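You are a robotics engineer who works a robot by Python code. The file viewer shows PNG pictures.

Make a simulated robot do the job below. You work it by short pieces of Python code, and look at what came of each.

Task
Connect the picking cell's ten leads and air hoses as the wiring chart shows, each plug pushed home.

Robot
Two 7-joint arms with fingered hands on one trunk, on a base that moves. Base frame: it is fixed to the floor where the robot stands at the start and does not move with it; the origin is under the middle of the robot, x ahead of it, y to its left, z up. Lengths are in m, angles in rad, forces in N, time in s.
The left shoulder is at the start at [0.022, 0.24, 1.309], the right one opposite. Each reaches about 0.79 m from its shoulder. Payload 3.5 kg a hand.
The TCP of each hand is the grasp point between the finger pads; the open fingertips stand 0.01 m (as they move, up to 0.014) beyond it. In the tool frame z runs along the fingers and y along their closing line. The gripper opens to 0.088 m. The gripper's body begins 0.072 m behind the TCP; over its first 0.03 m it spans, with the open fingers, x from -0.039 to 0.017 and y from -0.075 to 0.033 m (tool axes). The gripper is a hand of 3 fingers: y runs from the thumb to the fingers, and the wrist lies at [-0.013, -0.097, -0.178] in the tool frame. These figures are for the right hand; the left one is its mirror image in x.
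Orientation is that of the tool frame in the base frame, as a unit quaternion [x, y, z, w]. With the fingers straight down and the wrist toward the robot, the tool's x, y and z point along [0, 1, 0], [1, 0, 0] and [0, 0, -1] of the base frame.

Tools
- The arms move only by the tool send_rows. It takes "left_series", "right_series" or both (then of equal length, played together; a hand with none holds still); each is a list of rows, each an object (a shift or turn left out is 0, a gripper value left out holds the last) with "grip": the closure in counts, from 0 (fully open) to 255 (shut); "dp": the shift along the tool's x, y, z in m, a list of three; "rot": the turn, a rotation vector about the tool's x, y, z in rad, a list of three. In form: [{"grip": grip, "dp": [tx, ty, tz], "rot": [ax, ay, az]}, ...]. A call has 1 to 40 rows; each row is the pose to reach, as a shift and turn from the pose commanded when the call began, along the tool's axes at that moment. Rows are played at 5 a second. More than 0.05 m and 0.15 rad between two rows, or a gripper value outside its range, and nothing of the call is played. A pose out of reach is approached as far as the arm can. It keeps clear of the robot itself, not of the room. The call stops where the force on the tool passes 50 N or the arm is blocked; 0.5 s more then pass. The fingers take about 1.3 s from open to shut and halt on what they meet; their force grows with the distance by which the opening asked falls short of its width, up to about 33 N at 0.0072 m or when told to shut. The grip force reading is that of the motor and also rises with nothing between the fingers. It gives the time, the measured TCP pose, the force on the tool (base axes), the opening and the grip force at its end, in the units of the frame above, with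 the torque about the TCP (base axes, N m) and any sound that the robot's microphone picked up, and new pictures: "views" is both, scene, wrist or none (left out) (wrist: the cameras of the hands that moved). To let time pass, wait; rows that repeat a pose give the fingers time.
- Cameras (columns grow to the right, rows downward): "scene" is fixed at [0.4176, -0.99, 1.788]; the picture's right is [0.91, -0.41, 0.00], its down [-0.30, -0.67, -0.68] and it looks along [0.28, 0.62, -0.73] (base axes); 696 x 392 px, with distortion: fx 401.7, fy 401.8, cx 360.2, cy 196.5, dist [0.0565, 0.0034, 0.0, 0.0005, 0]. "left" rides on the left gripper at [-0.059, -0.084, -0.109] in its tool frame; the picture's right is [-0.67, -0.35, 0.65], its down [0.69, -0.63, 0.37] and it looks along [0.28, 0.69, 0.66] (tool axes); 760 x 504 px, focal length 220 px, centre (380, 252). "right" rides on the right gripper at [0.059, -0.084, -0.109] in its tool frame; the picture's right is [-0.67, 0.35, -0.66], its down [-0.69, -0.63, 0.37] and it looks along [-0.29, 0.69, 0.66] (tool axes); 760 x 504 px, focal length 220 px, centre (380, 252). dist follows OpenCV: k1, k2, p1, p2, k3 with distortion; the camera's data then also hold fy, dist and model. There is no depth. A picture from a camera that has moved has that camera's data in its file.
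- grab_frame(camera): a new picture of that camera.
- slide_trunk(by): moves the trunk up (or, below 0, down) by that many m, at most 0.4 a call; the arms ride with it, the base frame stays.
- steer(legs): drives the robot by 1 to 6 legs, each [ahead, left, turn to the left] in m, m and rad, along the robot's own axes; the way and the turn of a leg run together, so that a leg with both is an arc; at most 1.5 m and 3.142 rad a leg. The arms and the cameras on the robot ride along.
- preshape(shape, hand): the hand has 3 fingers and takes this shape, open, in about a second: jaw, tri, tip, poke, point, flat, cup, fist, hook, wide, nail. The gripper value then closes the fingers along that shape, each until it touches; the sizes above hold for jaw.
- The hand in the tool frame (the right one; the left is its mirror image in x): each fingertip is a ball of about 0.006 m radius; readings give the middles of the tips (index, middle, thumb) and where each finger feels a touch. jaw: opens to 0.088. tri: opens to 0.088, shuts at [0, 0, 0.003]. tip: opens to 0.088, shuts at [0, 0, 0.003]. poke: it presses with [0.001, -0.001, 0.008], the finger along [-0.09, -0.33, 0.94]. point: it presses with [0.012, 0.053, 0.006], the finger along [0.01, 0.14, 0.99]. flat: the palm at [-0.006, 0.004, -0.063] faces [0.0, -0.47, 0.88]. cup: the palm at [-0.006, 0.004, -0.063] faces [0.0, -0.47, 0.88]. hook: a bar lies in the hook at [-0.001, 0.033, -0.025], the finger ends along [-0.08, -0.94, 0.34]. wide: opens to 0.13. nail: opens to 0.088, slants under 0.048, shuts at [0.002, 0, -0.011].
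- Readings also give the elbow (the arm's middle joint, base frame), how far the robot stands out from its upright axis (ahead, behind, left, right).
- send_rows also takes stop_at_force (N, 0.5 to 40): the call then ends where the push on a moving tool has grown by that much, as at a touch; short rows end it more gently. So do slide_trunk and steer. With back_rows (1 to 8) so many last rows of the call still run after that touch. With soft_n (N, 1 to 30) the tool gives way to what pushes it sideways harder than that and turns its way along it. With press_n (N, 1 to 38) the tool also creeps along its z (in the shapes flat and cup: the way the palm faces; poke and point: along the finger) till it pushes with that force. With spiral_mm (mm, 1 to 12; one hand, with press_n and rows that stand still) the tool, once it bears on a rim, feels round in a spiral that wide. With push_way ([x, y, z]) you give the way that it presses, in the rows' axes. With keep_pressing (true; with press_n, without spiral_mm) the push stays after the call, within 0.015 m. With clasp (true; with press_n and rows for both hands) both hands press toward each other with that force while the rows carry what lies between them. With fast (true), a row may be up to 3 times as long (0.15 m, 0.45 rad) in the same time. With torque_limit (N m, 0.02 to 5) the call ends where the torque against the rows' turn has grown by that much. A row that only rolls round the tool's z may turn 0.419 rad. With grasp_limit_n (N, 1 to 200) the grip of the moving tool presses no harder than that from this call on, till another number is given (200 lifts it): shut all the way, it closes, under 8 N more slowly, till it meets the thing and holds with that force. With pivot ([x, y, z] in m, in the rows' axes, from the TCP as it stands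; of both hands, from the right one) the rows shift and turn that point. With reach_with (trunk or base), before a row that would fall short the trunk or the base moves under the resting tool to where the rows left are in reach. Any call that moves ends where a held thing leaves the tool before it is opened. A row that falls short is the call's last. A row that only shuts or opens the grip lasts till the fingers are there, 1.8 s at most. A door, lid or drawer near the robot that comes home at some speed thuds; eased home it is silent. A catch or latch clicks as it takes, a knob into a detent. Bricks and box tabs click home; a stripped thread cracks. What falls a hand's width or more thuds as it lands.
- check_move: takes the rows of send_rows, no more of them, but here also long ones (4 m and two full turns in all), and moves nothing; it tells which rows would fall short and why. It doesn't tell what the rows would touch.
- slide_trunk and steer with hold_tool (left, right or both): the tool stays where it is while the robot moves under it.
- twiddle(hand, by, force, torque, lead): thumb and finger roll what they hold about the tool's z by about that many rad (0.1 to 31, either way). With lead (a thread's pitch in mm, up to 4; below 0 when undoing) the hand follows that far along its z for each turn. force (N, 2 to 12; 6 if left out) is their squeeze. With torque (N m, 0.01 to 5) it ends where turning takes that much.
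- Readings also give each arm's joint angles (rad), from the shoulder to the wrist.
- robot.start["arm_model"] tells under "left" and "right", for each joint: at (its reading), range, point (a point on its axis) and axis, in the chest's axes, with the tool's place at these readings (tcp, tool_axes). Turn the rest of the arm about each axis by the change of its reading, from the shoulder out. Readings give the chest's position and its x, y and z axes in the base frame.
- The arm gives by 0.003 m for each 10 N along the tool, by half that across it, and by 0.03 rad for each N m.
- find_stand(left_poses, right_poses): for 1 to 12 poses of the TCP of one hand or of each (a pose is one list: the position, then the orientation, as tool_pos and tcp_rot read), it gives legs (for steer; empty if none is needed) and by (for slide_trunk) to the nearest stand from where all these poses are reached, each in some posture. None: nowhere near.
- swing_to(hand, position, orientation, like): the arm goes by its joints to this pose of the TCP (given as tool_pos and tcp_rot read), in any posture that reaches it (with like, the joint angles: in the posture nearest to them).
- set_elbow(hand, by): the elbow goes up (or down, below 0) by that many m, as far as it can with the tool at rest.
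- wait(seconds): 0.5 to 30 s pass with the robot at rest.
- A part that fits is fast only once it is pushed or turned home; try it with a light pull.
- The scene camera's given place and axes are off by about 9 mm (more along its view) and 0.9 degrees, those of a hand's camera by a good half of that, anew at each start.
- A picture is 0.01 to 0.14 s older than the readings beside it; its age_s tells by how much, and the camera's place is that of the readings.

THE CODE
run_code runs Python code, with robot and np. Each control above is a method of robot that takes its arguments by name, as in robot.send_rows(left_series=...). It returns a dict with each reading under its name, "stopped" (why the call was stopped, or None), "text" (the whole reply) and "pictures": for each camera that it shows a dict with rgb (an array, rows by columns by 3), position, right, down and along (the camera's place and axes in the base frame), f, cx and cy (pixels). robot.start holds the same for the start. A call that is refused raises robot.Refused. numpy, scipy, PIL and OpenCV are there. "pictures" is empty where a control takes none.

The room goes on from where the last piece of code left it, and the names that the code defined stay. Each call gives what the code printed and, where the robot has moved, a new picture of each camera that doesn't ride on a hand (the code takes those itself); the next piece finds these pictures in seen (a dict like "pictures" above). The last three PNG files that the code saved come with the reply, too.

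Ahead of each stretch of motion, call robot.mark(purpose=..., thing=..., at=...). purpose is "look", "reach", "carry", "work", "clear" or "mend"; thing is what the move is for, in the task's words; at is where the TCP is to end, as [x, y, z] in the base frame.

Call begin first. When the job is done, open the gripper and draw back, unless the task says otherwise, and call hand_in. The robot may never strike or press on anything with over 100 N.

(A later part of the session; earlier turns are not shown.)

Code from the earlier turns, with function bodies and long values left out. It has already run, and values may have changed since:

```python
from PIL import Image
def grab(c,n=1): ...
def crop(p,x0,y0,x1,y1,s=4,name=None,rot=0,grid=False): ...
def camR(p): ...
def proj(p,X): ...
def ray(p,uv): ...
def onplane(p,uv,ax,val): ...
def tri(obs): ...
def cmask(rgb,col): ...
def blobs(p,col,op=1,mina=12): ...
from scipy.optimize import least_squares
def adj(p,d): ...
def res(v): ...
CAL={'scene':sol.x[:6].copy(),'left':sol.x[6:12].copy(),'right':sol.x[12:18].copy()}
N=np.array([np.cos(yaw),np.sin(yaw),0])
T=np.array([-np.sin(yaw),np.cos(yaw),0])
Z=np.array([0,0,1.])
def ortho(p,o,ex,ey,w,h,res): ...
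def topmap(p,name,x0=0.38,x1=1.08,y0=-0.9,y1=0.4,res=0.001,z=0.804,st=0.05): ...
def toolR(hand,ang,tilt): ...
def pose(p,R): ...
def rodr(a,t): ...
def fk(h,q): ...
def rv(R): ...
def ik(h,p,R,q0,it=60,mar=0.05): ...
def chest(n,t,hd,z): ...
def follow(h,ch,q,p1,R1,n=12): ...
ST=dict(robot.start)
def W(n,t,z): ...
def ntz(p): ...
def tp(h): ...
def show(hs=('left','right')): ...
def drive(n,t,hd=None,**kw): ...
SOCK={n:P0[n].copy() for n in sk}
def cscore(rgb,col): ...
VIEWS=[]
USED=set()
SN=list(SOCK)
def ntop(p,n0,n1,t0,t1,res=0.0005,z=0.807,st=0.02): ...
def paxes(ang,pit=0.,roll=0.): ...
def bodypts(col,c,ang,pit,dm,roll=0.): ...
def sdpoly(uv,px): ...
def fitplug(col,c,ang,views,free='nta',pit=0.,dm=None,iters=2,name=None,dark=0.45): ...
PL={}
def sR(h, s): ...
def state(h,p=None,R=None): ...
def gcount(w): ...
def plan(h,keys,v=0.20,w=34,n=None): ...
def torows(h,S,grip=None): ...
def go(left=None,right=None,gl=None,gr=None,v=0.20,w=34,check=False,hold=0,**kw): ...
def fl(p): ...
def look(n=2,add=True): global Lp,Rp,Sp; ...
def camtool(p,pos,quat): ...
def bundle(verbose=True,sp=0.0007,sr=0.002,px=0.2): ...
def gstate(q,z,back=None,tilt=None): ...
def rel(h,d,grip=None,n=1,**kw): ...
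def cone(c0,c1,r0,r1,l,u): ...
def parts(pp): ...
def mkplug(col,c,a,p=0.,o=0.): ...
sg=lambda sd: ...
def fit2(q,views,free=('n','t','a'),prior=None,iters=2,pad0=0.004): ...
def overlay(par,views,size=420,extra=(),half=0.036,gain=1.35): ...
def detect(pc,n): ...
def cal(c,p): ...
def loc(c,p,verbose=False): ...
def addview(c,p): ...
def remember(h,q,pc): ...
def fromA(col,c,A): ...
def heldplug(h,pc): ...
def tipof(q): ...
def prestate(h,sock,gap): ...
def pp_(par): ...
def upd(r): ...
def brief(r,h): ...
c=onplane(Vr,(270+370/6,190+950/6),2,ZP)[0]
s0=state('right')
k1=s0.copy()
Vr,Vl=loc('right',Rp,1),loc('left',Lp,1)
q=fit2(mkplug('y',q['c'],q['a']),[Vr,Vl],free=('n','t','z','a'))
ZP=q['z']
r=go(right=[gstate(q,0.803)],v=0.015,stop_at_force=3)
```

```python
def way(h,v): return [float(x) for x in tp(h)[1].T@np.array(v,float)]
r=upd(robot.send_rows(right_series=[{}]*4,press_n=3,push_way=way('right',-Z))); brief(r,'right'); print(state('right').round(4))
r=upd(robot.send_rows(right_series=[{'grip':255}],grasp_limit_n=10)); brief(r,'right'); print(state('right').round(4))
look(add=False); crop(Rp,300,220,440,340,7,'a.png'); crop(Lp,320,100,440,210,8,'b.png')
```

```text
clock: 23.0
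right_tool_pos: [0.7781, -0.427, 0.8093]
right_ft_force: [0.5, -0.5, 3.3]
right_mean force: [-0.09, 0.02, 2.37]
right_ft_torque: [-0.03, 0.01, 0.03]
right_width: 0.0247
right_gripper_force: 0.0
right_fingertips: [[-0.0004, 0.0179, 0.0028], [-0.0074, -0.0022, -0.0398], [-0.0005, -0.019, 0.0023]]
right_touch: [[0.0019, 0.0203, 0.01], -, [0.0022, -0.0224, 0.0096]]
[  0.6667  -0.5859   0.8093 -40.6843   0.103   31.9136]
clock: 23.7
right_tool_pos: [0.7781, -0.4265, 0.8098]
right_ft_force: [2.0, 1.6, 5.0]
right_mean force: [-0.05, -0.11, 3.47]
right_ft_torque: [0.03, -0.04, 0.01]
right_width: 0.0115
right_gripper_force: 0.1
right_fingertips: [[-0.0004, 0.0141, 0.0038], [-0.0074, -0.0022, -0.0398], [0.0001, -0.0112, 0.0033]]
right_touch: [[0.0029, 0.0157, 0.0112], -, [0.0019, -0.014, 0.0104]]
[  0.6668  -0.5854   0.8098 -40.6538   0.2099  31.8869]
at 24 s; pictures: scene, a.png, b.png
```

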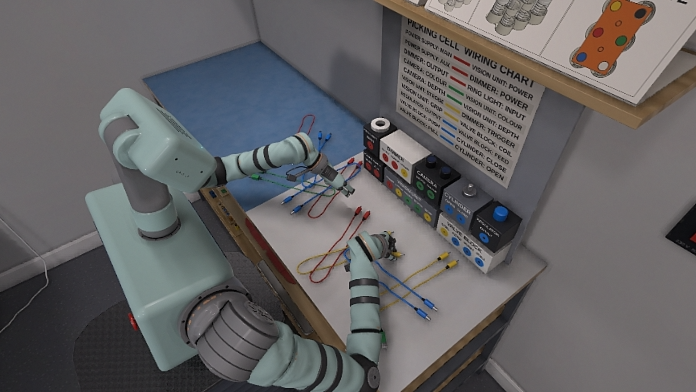

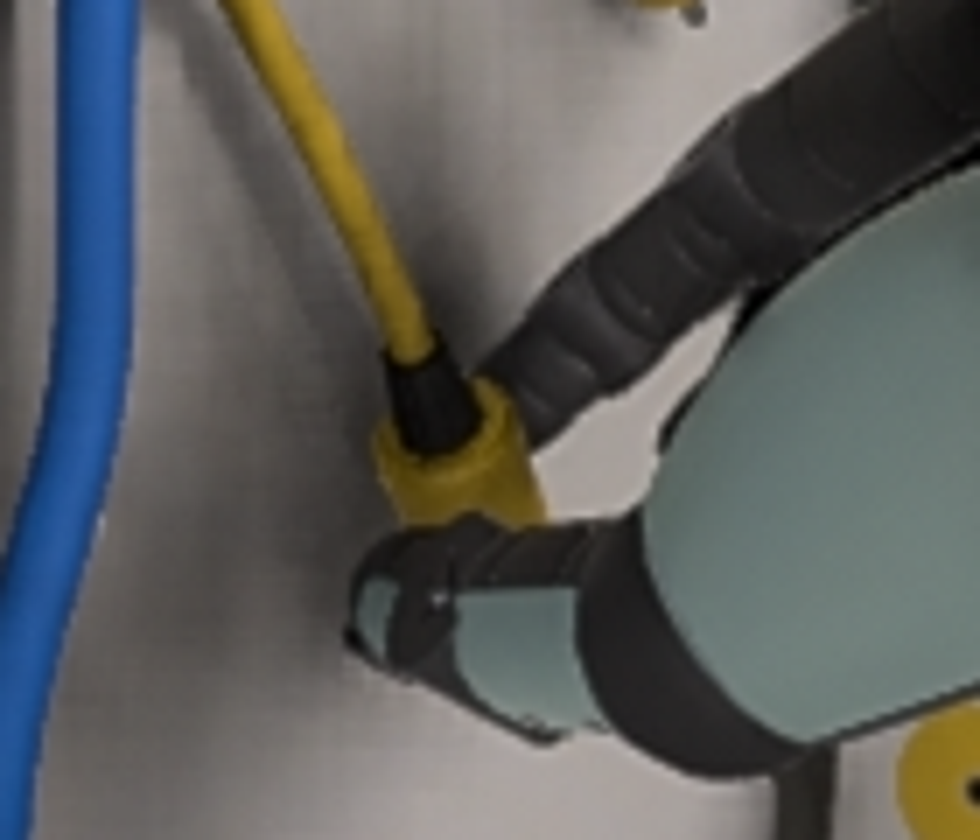

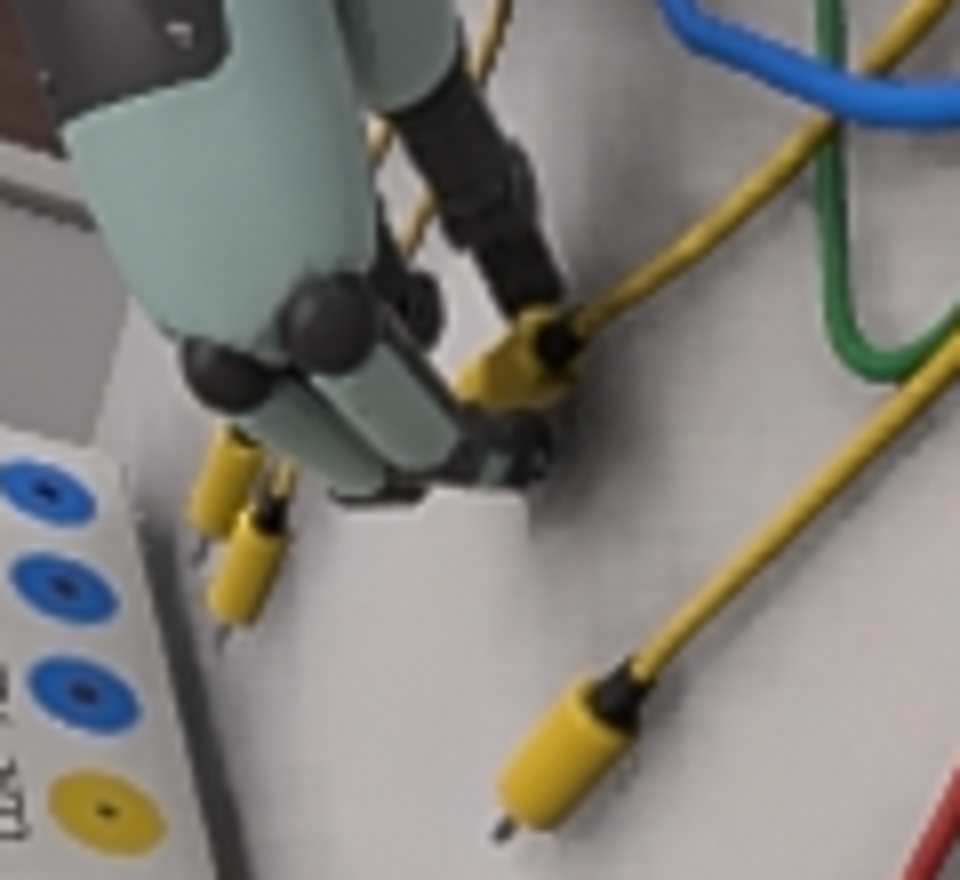

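```python
import inspect
def bundle(verbose=True,sp=0.0007,sr=0.002,px=0.2):
    cn=['scene','left','right']; nv=len(VIEWS)
    zi=np.array([SOCK[n][2]>0.89 for n in SN])
    def unpack(v):
        d0,dy,z0,z1=v[18:22]; ts=v[22:42]
        return np.outer(d0+dy*(ts+0.5),N)+np.outer(ts,T)+np.outer(np.where(zi,z1,z0),Z)
    def one(v,i,X):
        c,p,o=VIEWS[i]
        if not o: return np.zeros(0)
        k=cn.index(c); q=adj(p,v[6*k:6*k+6]+v[42+6*i:48+6*i]); idx=[SN.index(n) for n in o]
        return ((proj(q,X[idx])-np.array(list(o.values())))/px).ravel()
    def res(v):
        X=unpack(v);r=[one(v,i,X) for i in range(nv)]
        r.append(v[:6]/np.array([.005,.005,.008,.009,.009,.009]))
        r.append(v[6:18]/np.tile([.004,.004,.006,.006,.006,.006],2))
        r.append([(v[20]-0.8368)/0.0004])
        r.append(v[42:]/np.tile([sp]*3+[sr]*3,nv))
        return np.concatenate(r)
    v0=np.r_[CAL['scene'],CAL['left'],CAL['right'],SOCK['V_COL']@N,0,SOCK['V_COL'][2],SOCK['REG'][2],[SOCK[n]@T for n in SN],np.zeros(6*nv)]
    ln=[2*len(v[2]) for v in VIEWS]; of=np.r_[0,np.cumsum(ln)]
    def jac(v):
        r0=res(v);J=np.zeros((len(r0),len(v)));e=1e-6
        for j in range(42):
            u=v.copy();u[j]+=e;J[:,j]=(res(u)-r0)/e
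        for i in range(nv):
            k=cn.index(VIEWS[i][0]); J[of[i]:of[i+1],42+6*i:48+6*i]=J[of[i]:of[i+1],6*k:6*k+6]
        J[-6*nv:,42:]=np.diag(1/np.tile([sp]*3+[sr]*3,nv)); return J
    s=least_squares(res,v0,jac=jac,loss='soft_l1',f_scale=2,x_scale=0.001,max_nfev=25)
    for k,c in enumerate(cn): CAL[c]=s.x[6*k:6*k+6].copy()
    for n,x in zip(SN,unpack(s.x)): SOCK[n]=x
    if verbose:
        print('rms',np.sqrt(np.mean(s.fun[:of[-1]]**2)).round(2),'panel',s.x[18:22].round(4),'V_GRIP t',round(SOCK['V_GRIP']@T,4));print(s.x[6:18].reshape(2,6).round(4))
    return s
s=bundle(); ZP=SOCK['V_GRIP'][2]-0.0304
r=upd(robot.send_rows(right_series=[{'grip':255}]*2,grasp_limit_n=10)); brief(r,'right')
robot.mark(purpose='carry',thing='yellow lead plug to VALVE BLOCK: COIL',at=fl(SOCK['VB_COIL']-0.03*N))
s0=state('right'); k1=s0.copy(); k1[2]+=0.03
r=go(right=[k1],v=0.05); brief(r,'right')
look(); Vr,Vl=loc('right',Rp,1),loc('left',Lp,1)
q0=mkplug('y',W(q['n'],q['t'],ZP+0.029),q['a']); qh=fit2(q0,[Vr,Vl],free=('n','t','z','a','p'),iters=3); print(pp_(qh))
overlay(qh,[Vr,Vl],size=640).save('a.png')
```

```text
rms 0.27 panel [0.8208 0.0032 0.8367 0.9363] V_GRIP t -0.5605
[[ 0.0025 -0.0062  0.007   0.0034 -0.0033  0.0051]
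 [ 0.0027  0.0027  0.0002  0.0026  0.0065  0.0031]]
clock: 24.7
right_tool_pos: [0.7795, -0.4267, 0.8112]
right_ft_force: [2.7, 1.5, 4.8]
right_mean force: [1.05, 1.37, 4.89]
right_ft_torque: [0.07, -0.07, -0.01]
right_width: 0.0088
right_gripper_force: 9.8
right_fingertips: [[0.0011, 0.0102, 0.0043], [-0.006, -0.003, -0.0446], [-0.0009, -0.01, 0.0021]]
right_touch: [[0.0018, 0.0101, 0.0059], -, [0.0004, -0.0047, 0.0022]]
clock: 26.2
right_tool_pos: [0.7784, -0.4269, 0.8381]
right_ft_force: [-0.5, -0.9, -0.2]
right_ft_torque: [0.0, 0.01, -0.03]
right_width: 0.0076
right_gripper_force: 4.5
right_fingertips: [[0.0001, 0.011, 0.0046], [-0.007, -0.0026, -0.0475], [0.0001, -0.0114, 0.0028]]
right_touch: [[0.0005, 0.0067, 0.0039], -, [0.0012, -0.0064, 0.0029]]
sockets seen 11 13
right 13 [ 0.2  0.7  0.5 -1.2  0.4  0.7] 0.29
left 11 [-0.3  0.  -0.2 -0.2 -0.7  0.1] 0.25
n 0.6700 t -0.5898 z 0.8351 a -41.9 p 5.1 o 0.0 rms 0.124 nv 2
at 26 s; pictures: scene, a.png
```

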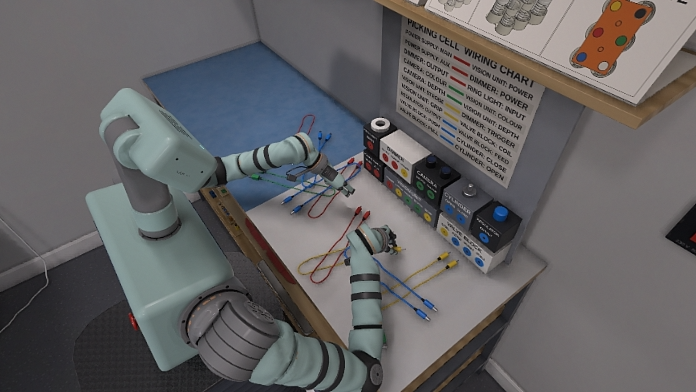

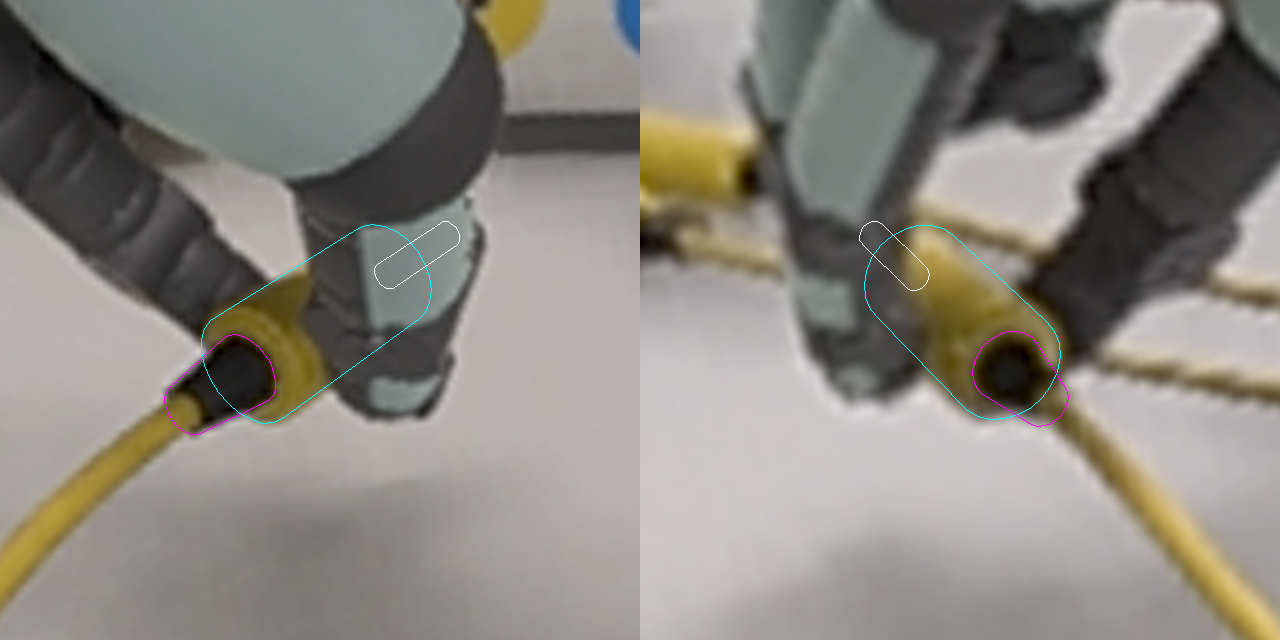

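```python
qh0=dict(qh); qh0['p']=np.radians(3)
remember('right',qh0,Vr); s1=prestate('right','VB_COIL',0.007); s0=state('right'); print(s0.round(4),s1.round(4))
k2=s1.copy();k2[0]-=0.03;k2[2]+=0.006;k2[3]-=5
r=go(right=[k2,s1],v=0.14,hold=1); brief(r,'right')
def measure(h,sock,name='a.png',prior=None,add=True,others=None):
    global Vr,Vl,Vs
    look(add=add); Vr,Vl,Vs=loc('right',Rp),loc('left',Lp),cal('scene',Sp); own,oth=(Vr,Vl) if h=='right' else (Vl,Vr)
    q0=heldplug(h,own); print('pred',pp_(q0),'tip',(1000*ntz(tipof(q0)-SOCK[sock])).round(1))
    q=fit2(q0,[own,oth],free=('n','t','z','a','p'),prior=prior or dict(n=.002,t=.002,z=.002,a=.06,p=.12),iters=3); print('fit ',pp_(q),'tip',(1000*ntz(tipof(q)-SOCK[sock])).round(1))
    overlay(q,[own,oth],size=620,extra=[SOCK[sock]],half=0.042).save(name); return q
qh=measure('right','VB_COIL')
```

```text
[  0.667   -0.5859   0.8381 -40.5851   0.0458  31.8145] [ 0.7832 -0.6302  0.84    1.3467  0.1165 28.8153]
clock: 28.8
right_tool_pos: [0.9035, -0.4454, 0.8413]
right_ft_force: [0.2, 0.6, 0.9]
right_ft_torque: [0.0, 0.04, 0.0]
right_width: 0.0094
right_gripper_force: 5.5
right_fingertips: [[0.0001, 0.011, 0.0046], [-0.007, -0.0026, -0.0475], [-0.0005, -0.0104, 0.0027]]
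right_touch: [[0.0003, 0.0085, 0.003], -, [0.0, -0.0057, 0.003]]
sockets seen 7 8
pred n 0.7875 t -0.6324 z 0.8371 a -0.3 p 0.2 o -0.1 rms 0.000 nv  tip [-7.4 -1.4  0.4]
fit  n 0.7871 t -0.6317 z 0.8368 a -0.8 p 2.6 o -0.1 rms 0.131 nv 2 tip [-7.9 -0.9  1.3]
at 29 s; pictures: scene, a.png
```

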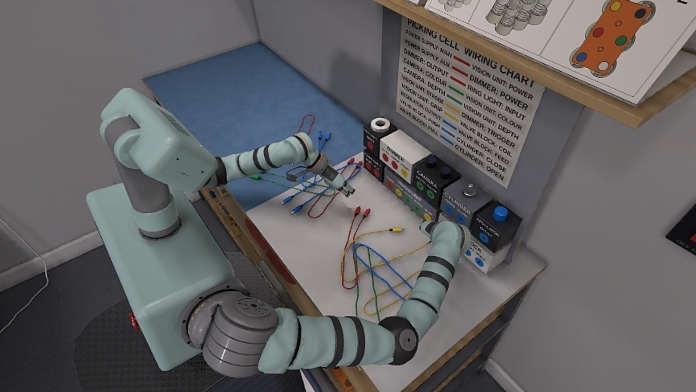

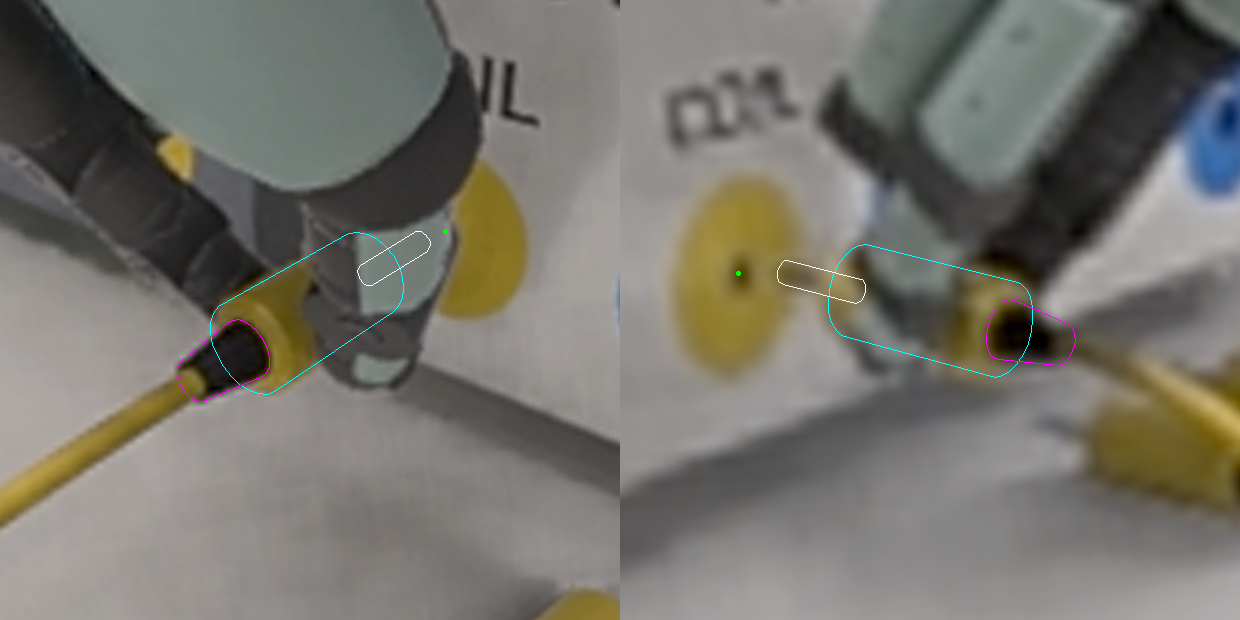

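```python
def feed(h,corr,pre,depth,force=4,step=0.002,rot=None,**kw):
    p,R=tp(h); rows=[]
    def row(n): 
        d={'dp':[float(x) for x in R.T@W(n,corr[0],corr[1])]}
        if rot is not None: d['rot']=[float(x) for x in R.T@rot]
        return d
    rows+=[row(pre*0.5),row(pre)]
    rows+=[row(x) for x in np.linspace(pre,depth,int(np.ceil((depth-pre)/step))+1)[1:]]
    return upd(robot.send_rows(**{h+'_series':rows},stop_at_force=force,**kw))
robot.mark(purpose='work',thing='yellow lead plug into VALVE BLOCK: COIL',at=fl(SOCK['VB_COIL']-0.015*N))
r=feed('right',(0.0011,-0.0007),0.003,0.022); brief(r,'right'); show(['right'])
qh=measure('right','VB_COIL',add=False)
```

```text
clock: 31.3
right_tool_pos: [0.915, -0.4412, 0.8408]
right_ft_force: [0.0, -0.7, 0.8]
right_ft_torque: [0.0, 0.0, -0.06]
right_width: 0.0079
right_gripper_force: 8.8
right_fingertips: [[0.0009, 0.0113, 0.0038], [-0.0077, -0.0019, -0.0483], [-0.0005, -0.0104, 0.0027]]
right_touch: [[0.0014, 0.0067, 0.0025], -, [0.0, -0.006, 0.0038]]
stopped in row 9 (right hand): the force on the tool changed by as much as was asked; the commanded pose now lies on the row's line, as far along as the tool got
right ntz [ 0.7972 -0.6295  0.8408] F [-0.2 -0.7  0.8] w 0.0079 gf 8.8 elb [ 0.45 -0.82  1.01] q [ 1.03  0.58 -0.59  1.05  1.74 -1.18 -1.18]
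base [ 0.135 -0.48 ] 12.4 chest z 1.1447 t 31.3 stopped stopped in row 9 (right hand): the force on the tool changed by as much as was asked; the commanded pose now lies on the row's line, as far along as the tool got
pred n 0.7995 t -0.6308 z 0.8359 a 0.1 p 0.2 o 0.0 rms 0.000 nv  tip [ 4.6  0.4 -0.8]
fit  n 0.7985 t -0.6308 z 0.8356 a -1.9 p 4.4 o 0.0 rms 0.174 nv 2 tip [ 3.5 -0.5  0.8]
at 31 s; pictures: scene, a.png
```

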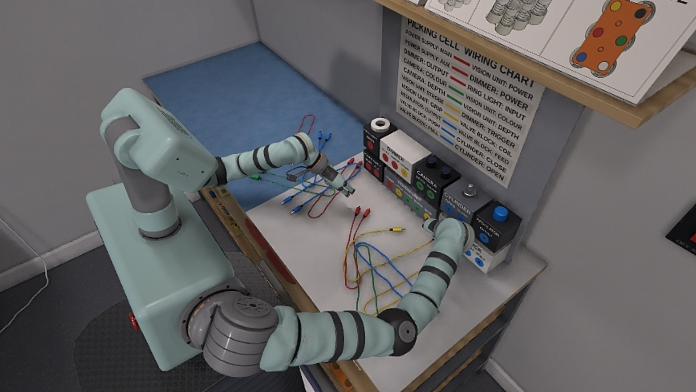

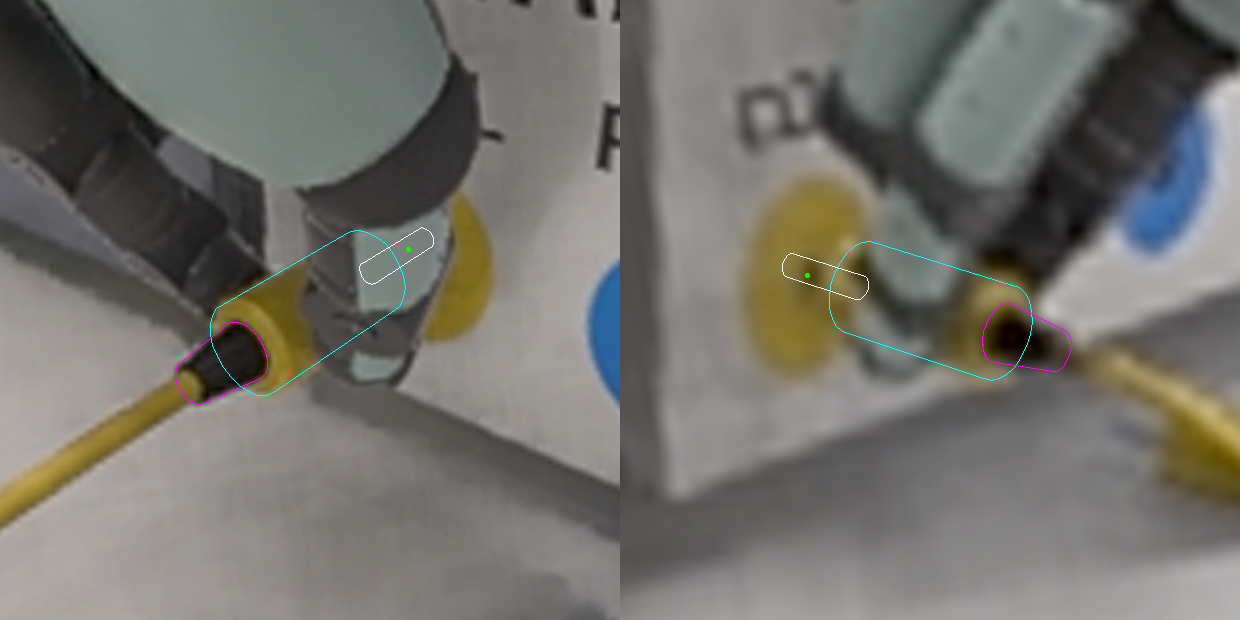

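```python
r=rel('right',[0.0115,0,0],grip=255,n=8,grasp_limit_n=18,stop_at_force=16); brief(r,'right'); show(['right'])
qh=measure('right','VB_COIL',add=False,prior=dict(n=.004,t=.002,z=.002,a=.04,p=.04))
```

```text
clock: 33.6
right_tool_pos: [0.9219, -0.4408, 0.8412]
right_ft_force: [-11.8, -3.0, 0.7]
right_ft_torque: [-0.01, 0.05, 0.05]
right_width: 0.0087
right_gripper_force: 18.1
right_fingertips: [[0.0009, 0.0096, 0.0027], [-0.0077, -0.0019, -0.0483], [0.0016, -0.01, 0.0023]]
right_touch: [[0.0007, 0.0081, 0.0036], -, [0.0023, -0.0062, 0.0019]]
right ntz [ 0.804  -0.6307  0.8412] F [-12.2  -0.4   0.7] w 0.0087 gf 18.1 elb [ 0.45 -0.81  1.01] q [ 1.07  0.55 -0.58  0.96  1.76 -1.19 -1.23]
base [ 0.135 -0.48 ] 12.4 chest z 1.1454 t 33.6 stopped None
pred n 0.8081 t -0.6304 z 0.8368 a 0.3 p 0.1 o -0.0 rms 0.000 nv  tip [13.2  0.9  0.1]
fit  n 0.8042 t -0.6309 z 0.8370 a -3.7 p 3.1 o -0.0 rms 0.161 nv 2 tip [ 9.2 -1.4  1.6]
at 34 s; pictures: scene, a.png
```

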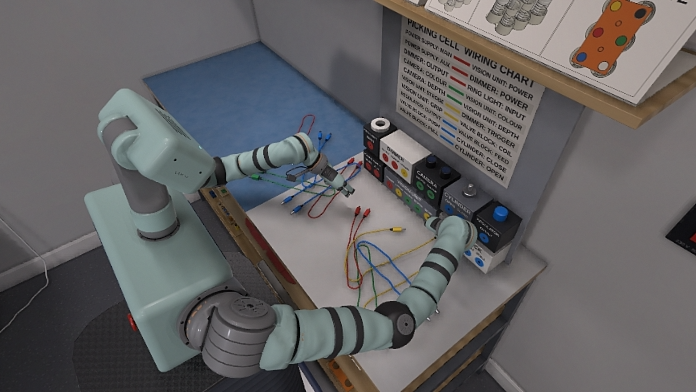

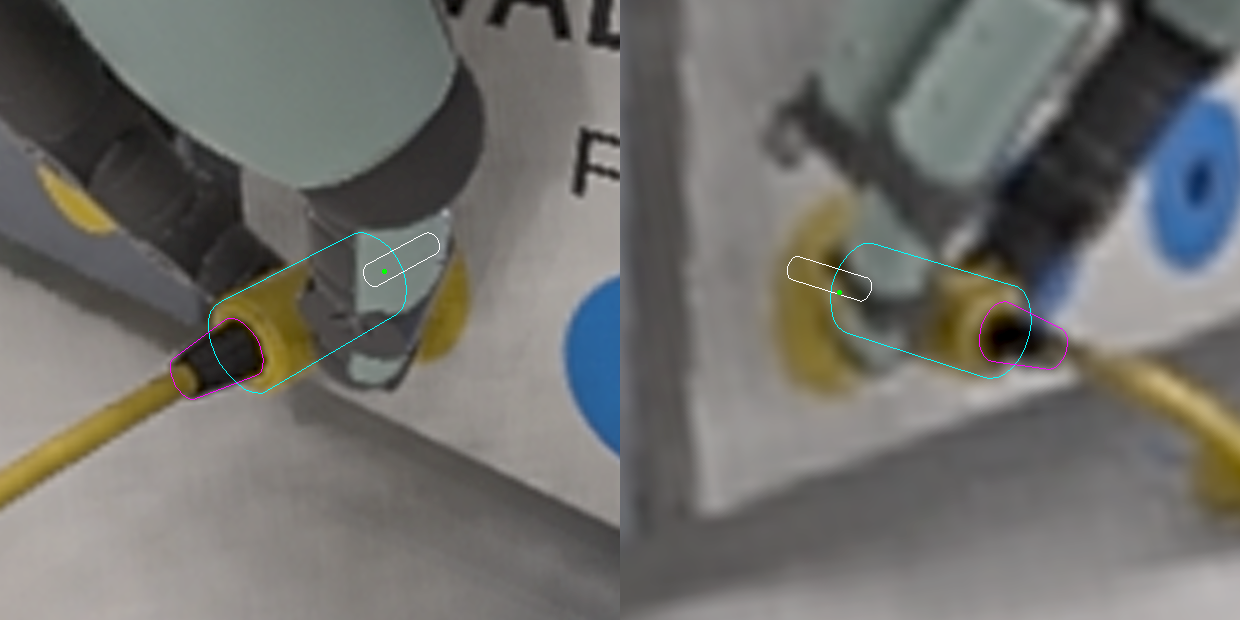

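```python
r=rel('right',[0.005,0,0],grip=255,n=5,grasp_limit_n=24,stop_at_force=10); brief(r,'right'); show(['right']); print([k for k in r if k not in robot.start])
qh=measure('right','VB_COIL',add=False,prior=dict(n=.006,t=.002,z=.002,a=.02,p=.02))
```

```text
clock: 34.7
right_tool_pos: [0.9253, -0.4404, 0.8406]
right_ft_force: [-15.4, -4.0, 0.1]
right_ft_torque: [0.0, 0.03, -0.01]
right_width: 0.0078
right_gripper_force: 24.7
right_fingertips: [[0.0009, 0.0096, 0.0027], [-0.0077, -0.0019, -0.0483], [0.0021, -0.009, 0.0014]]
right_touch: [[0.0014, 0.0071, 0.0035], -, [0.0023, -0.0063, 0.0024]]
heard: snap
right ntz [ 0.8074 -0.631   0.8406] F [-15.9  -0.6   0.1] w 0.0078 gf 24.7 elb [ 0.46 -0.81  1.01] q [ 1.08  0.54 -0.58  0.92  1.77 -1.19 -1.25]
base [ 0.135 -0.48 ] 12.4 chest z 1.1443 t 34.7 stopped None
['right_touch', "right joints allow a turn about the tool's z of", 'heard']
pred n 0.8110 t -0.6310 z 0.8373 a 0.3 p -0.1 o -0.0 rms 0.000 nv  tip [16.   0.4  0.5]
fit  n 0.8063 t -0.6307 z 0.8368 a -0.6 p 0.8 o -0.0 rms 0.162 nv 2 tip [11.4  0.2  0.4]
at 35 s; pictures: scene, a.png
```

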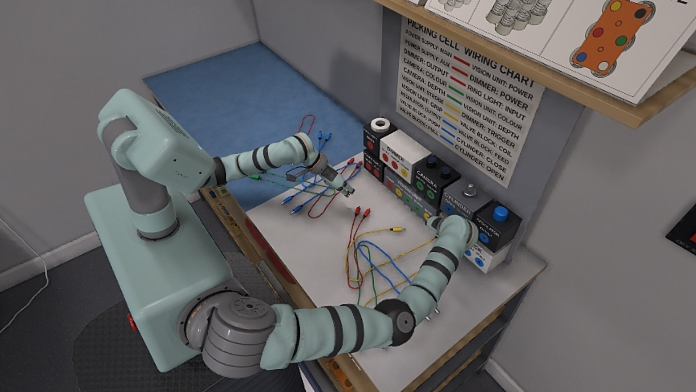

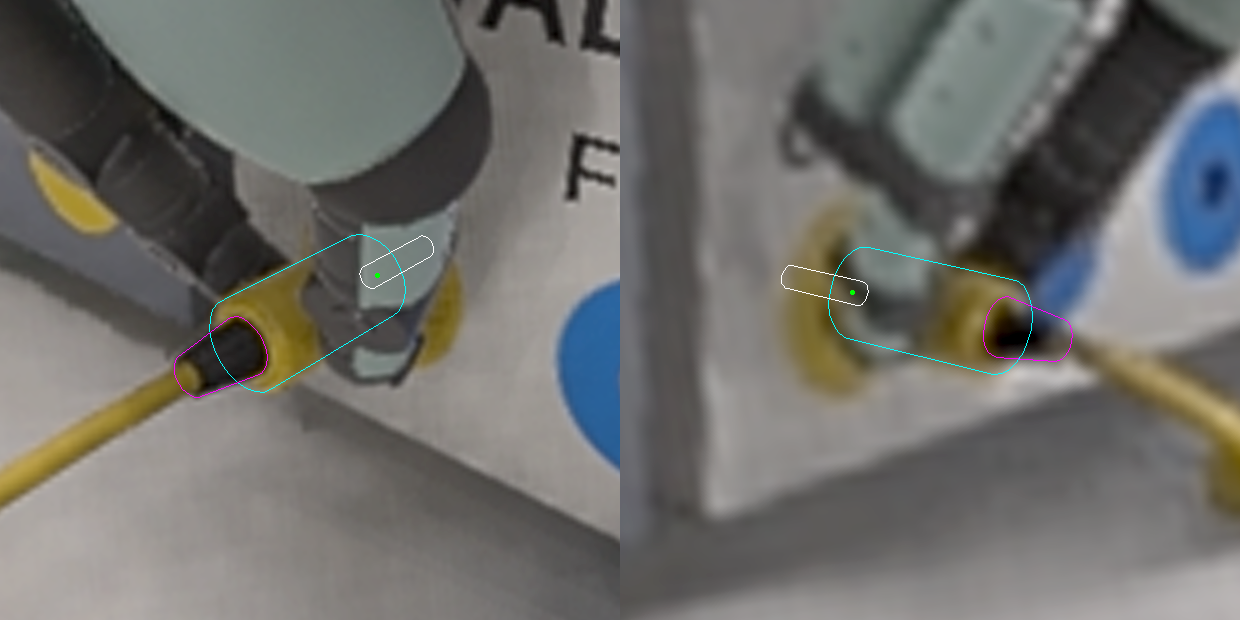

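```python
r=rel('right',[0.002,0,0],n=2,stop_at_force=6); brief(r,'right'); show(['right'])
qh=measure('right','VB_COIL',add=False,prior=dict(n=.006,t=.002,z=.002,a=.02,p=.02))
r=rel('right',[-0.009,0,0],n=3); brief(r,'right'); show(['right'])
qh=measure('right','VB_COIL',name='b.png',add=False,prior=dict(n=.006,t=.002,z=.002,a=.02,p=.02))
```

```text
clock: 35.5
right_tool_pos: [0.9267, -0.44, 0.8409]
right_ft_force: [-17.3, -5.2, 1.0]
right_ft_torque: [-0.03, 0.07, 0.11]
right_width: 0.0084
right_gripper_force: 23.7
right_fingertips: [[0.0009, 0.0096, 0.0027], [-0.0077, -0.0019, -0.0483], [0.005, -0.0095, 0.0023]]
right_touch: [[0.0019, 0.0064, 0.0028], -, [0.0043, -0.0057, 0.0025]]
right ntz [ 0.8089 -0.6309  0.8409] F [-18.   -1.3   1. ] w 0.0084 gf 23.7 elb [ 0.46 -0.8   1.01] q [ 1.09  0.54 -0.57  0.9   1.77 -1.2  -1.26]
base [ 0.135 -0.48 ] 12.4 chest z 1.1437 t 35.5 stopped None
pred n 0.8122 t -0.6311 z 0.8380 a 0.4 p -0.1 o -0.1 rms 0.000 nv  tip [17.3  0.2  1.2]
fit  n 0.8064 t -0.6304 z 0.8368 a 0.1 p 0.6 o -0.1 rms 0.172 nv 2 tip [11.5  0.8  0.3]
clock: 36.3
right_tool_pos: [0.9247, -0.4401, 0.8416]
right_ft_force: [-0.5, -1.8, 0.8]
right_ft_torque: [-0.01, -0.02, 0.0]
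right_width: 0.0076
right_gripper_force: 24.0
right_fingertips: [[0.0009, 0.0096, 0.0027], [-0.0077, -0.0019, -0.0483], [0.0031, -0.0091, 0.0018]]
right_touch: [[0.0015, 0.0066, 0.0026], -, [0.002, -0.006, 0.0014]]
right ntz [ 0.8069 -0.6306  0.8416] F [-0.9 -1.6  0.8] w 0.0076 gf 24.0 elb [ 0.46 -0.81  1.01] q [ 1.06  0.56 -0.58  0.97  1.76 -1.19 -1.23]
base [ 0.135 -0.48 ] 12.4 chest z 1.1446 t 36.3 stopped None
pred n 0.8102 t -0.6311 z 0.8373 a 0.3 p 0.2 o -0.1 rms 0.000 nv  tip [15.3  0.2  0.7]
fit  n 0.8065 t -0.6304 z 0.8366 a -0.3 p 0.8 o -0.1 rms 0.175 nv 2 tip [11.6  0.7  0.3]
at 36 s; pictures: scene, a.png, b.png
```

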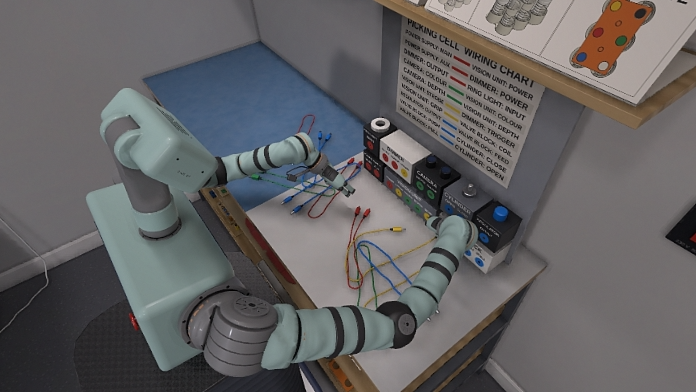

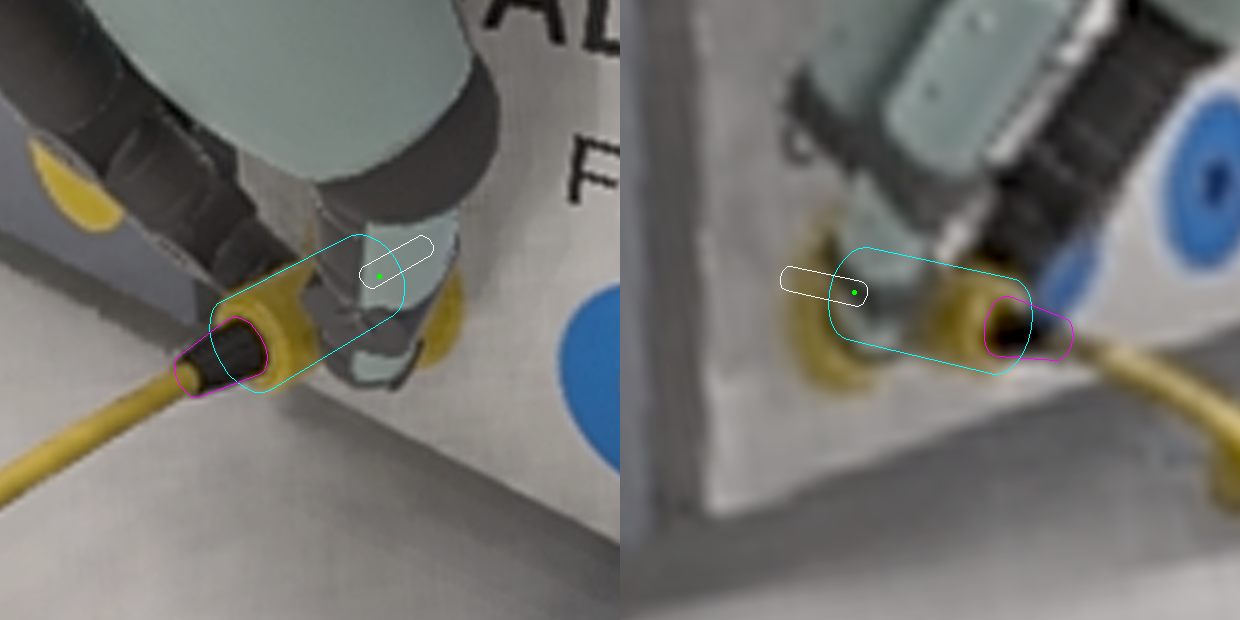

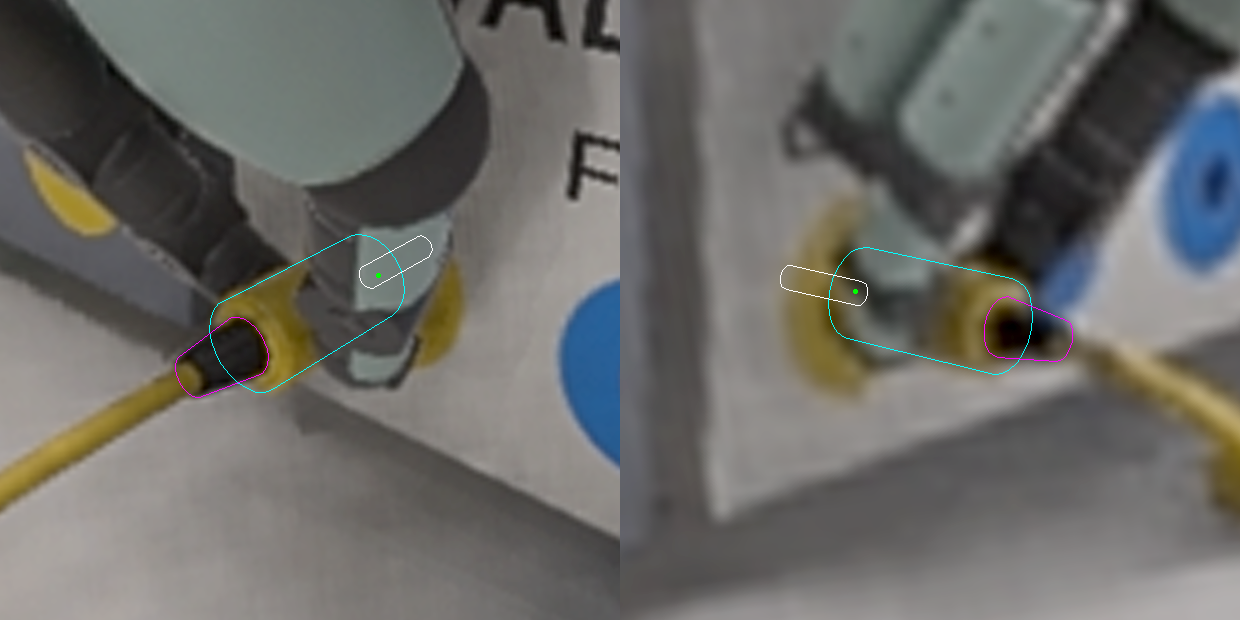

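```python
def findplug(col,c,a,views,free=('n','t','a'),wide=True):
    if wide:
        q=fitplug(col,np.array(c),a,views,free='nta',iters=3); c,a=q['c'],q['a']
    return fit2(mkplug(col,np.array(c),a),views,free=free)
q=PL['Y1a']; q=findplug('y',W(q['n'],q['t'],ZP),q['a'],[Vl,Vs]); print(pp_(q)); overlay(q,[Vl,Vs]).save('a.png'); PL['Y1a']=q
r=rel('right',[-0.0018,0,0],n=1); print(ntz(ST['right_ft_force']),r.get('heard'))
BACK=0.007; OPEN=gcount(0.024)
def release(h,keys,v=0.16,other=None,**kw):
    r=rel(h,[0,0,0],grip=OPEN)
    s0=state(h);k1=s0.copy();k1[0]-=0.014;k1[2]+=0.024
    return go(**{h:[k1]+keys},**(other or {}),v=v,**kw)
robot.mark(purpose='clear',thing='yellow lead plug in VALVE BLOCK: COIL',at=fl(W(*gstate(q,0.85,back=0.018)[:3])))
r=release('right',[gstate(q,0.85,back=0.018)]); show(); USED.add('VB_COIL')
look(); Image.fromarray(Lp['rgb']).save('b.png');Image.fromarray(Rp['rgb']).save('c.png')
```

```text
n 0.6904 t -0.5185 z 0.8063 a -1.4 p 0.0 o 0.0 rms 9.000 nv 0
[ 3.62260649 -0.29448631  1.3       ] None
left ntz [ 0.661  -0.3476  0.884 ] F [ 0.7 -1.1 -0.2] w 0.0231 gf 0.1 elb [ 0.37 -0.09  0.94] q [ 0.68  0.64 -0.41  1.92  1.31 -1.49 -0.2 ]
right ntz [ 0.672  -0.5159  0.8495] F [-0.9  0.5 -0.8] w 0.0228 gf 0.0 elb [ 0.41 -0.84  0.96] q [ 0.84  0.59 -0.74  1.76  1.18 -1.14 -0.43]
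base [ 0.135 -0.48 ] 12.4 chest z 1.1447 t 41.8 stopped None
sockets seen 8 4
at 42 s; pictures: scene, a.png, b.png, c.png
```

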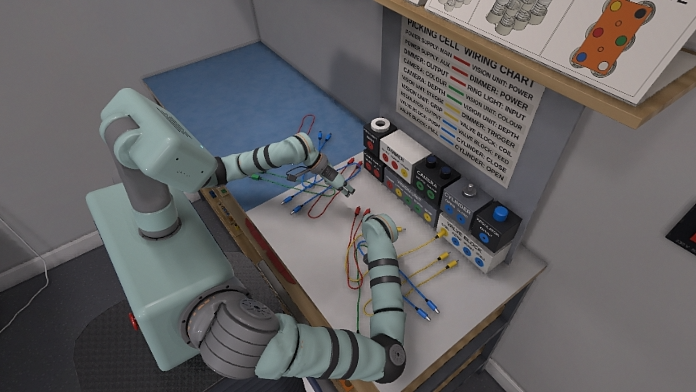

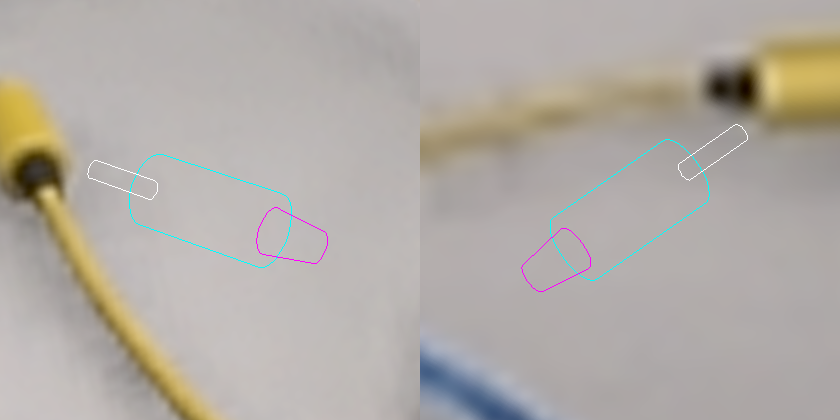

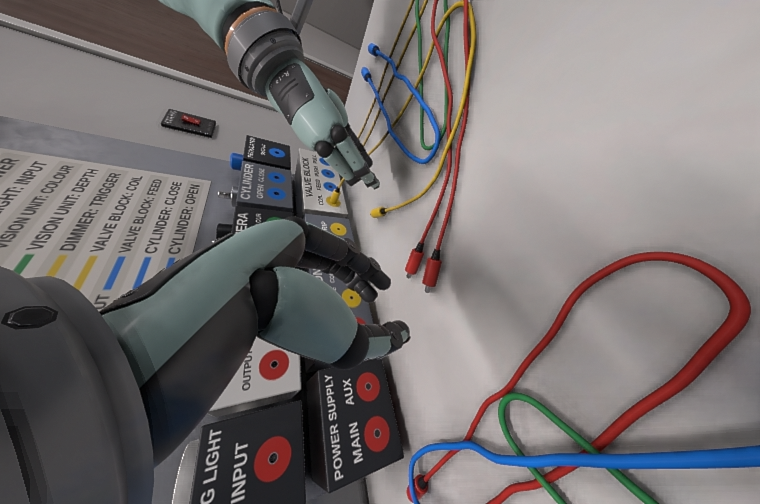

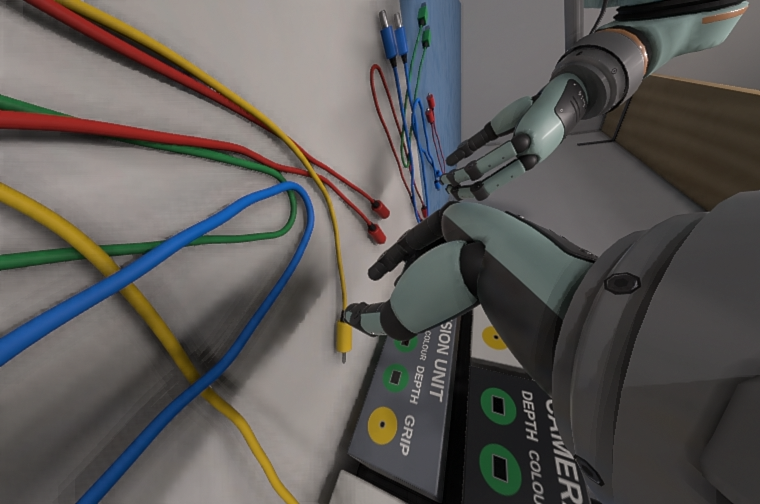

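```python
def search(col,n,t,views,angs=None,z=None):
    z=(ZP if col!='g' else ZP-0.002) if z is None else z; best=None
    for a in (angs if angs is not None else range(0,180,45)):
        try: q=fitplug(col,W(n,t,z),np.radians(a),views,free='nta',iters=2)
        except Exception as e: continue
        if best is None or q['rms']<best['rms']: best=q
    out=[]
    for da in ((0,np.pi) if angs is None else (0,)):
        q=fit2(mkplug(col,best['c'],(best['a']+da+np.pi)%(2*np.pi)-np.pi),views); d=paxes(q['a'])[0]
        q['dark']=np.mean([pc['rgb'][int(round(v)),int(round(u))].max() for pc in views for u,v in proj(pc,q['c']-d*(q['L']/2+0.004)) if 0<=u<pc['rgb'].shape[1]-1 and 0<=v<pc['rgb'].shape[0]-1]); out.append(q)
    return min(out,key=lambda q:q['dark'])
def views():
    global Vr,Vl,Vs
    Vr,Vl,Vs=loc('right',Rp),loc('left',Lp),cal('scene',Sp)
views()
c=ntz(onplane(Vr,(343,336),2,ZP)[0]); print(c)
q=search('y',c[0],c[1],[Vr,Vl],angs=[-40,-60]); print(pp_(q)); q=fit2(q,[Vr,Vl],free=('n','t','z','a','p')); print(pp_(q)); overlay(q,[Vr,Vl]).save('a.png')
```

```text
[ 0.73423431 -0.52399171  0.80631964]
n 0.7349 t -0.5222 z 0.8063 a -38.0 p 0.0 o 0.0 rms 0.147 nv 2
n 0.7354 t -0.5221 z 0.8059 a -39.0 p 2.2 o 0.0 rms 0.130 nv 2
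at 42 s; pictures: a.png
```

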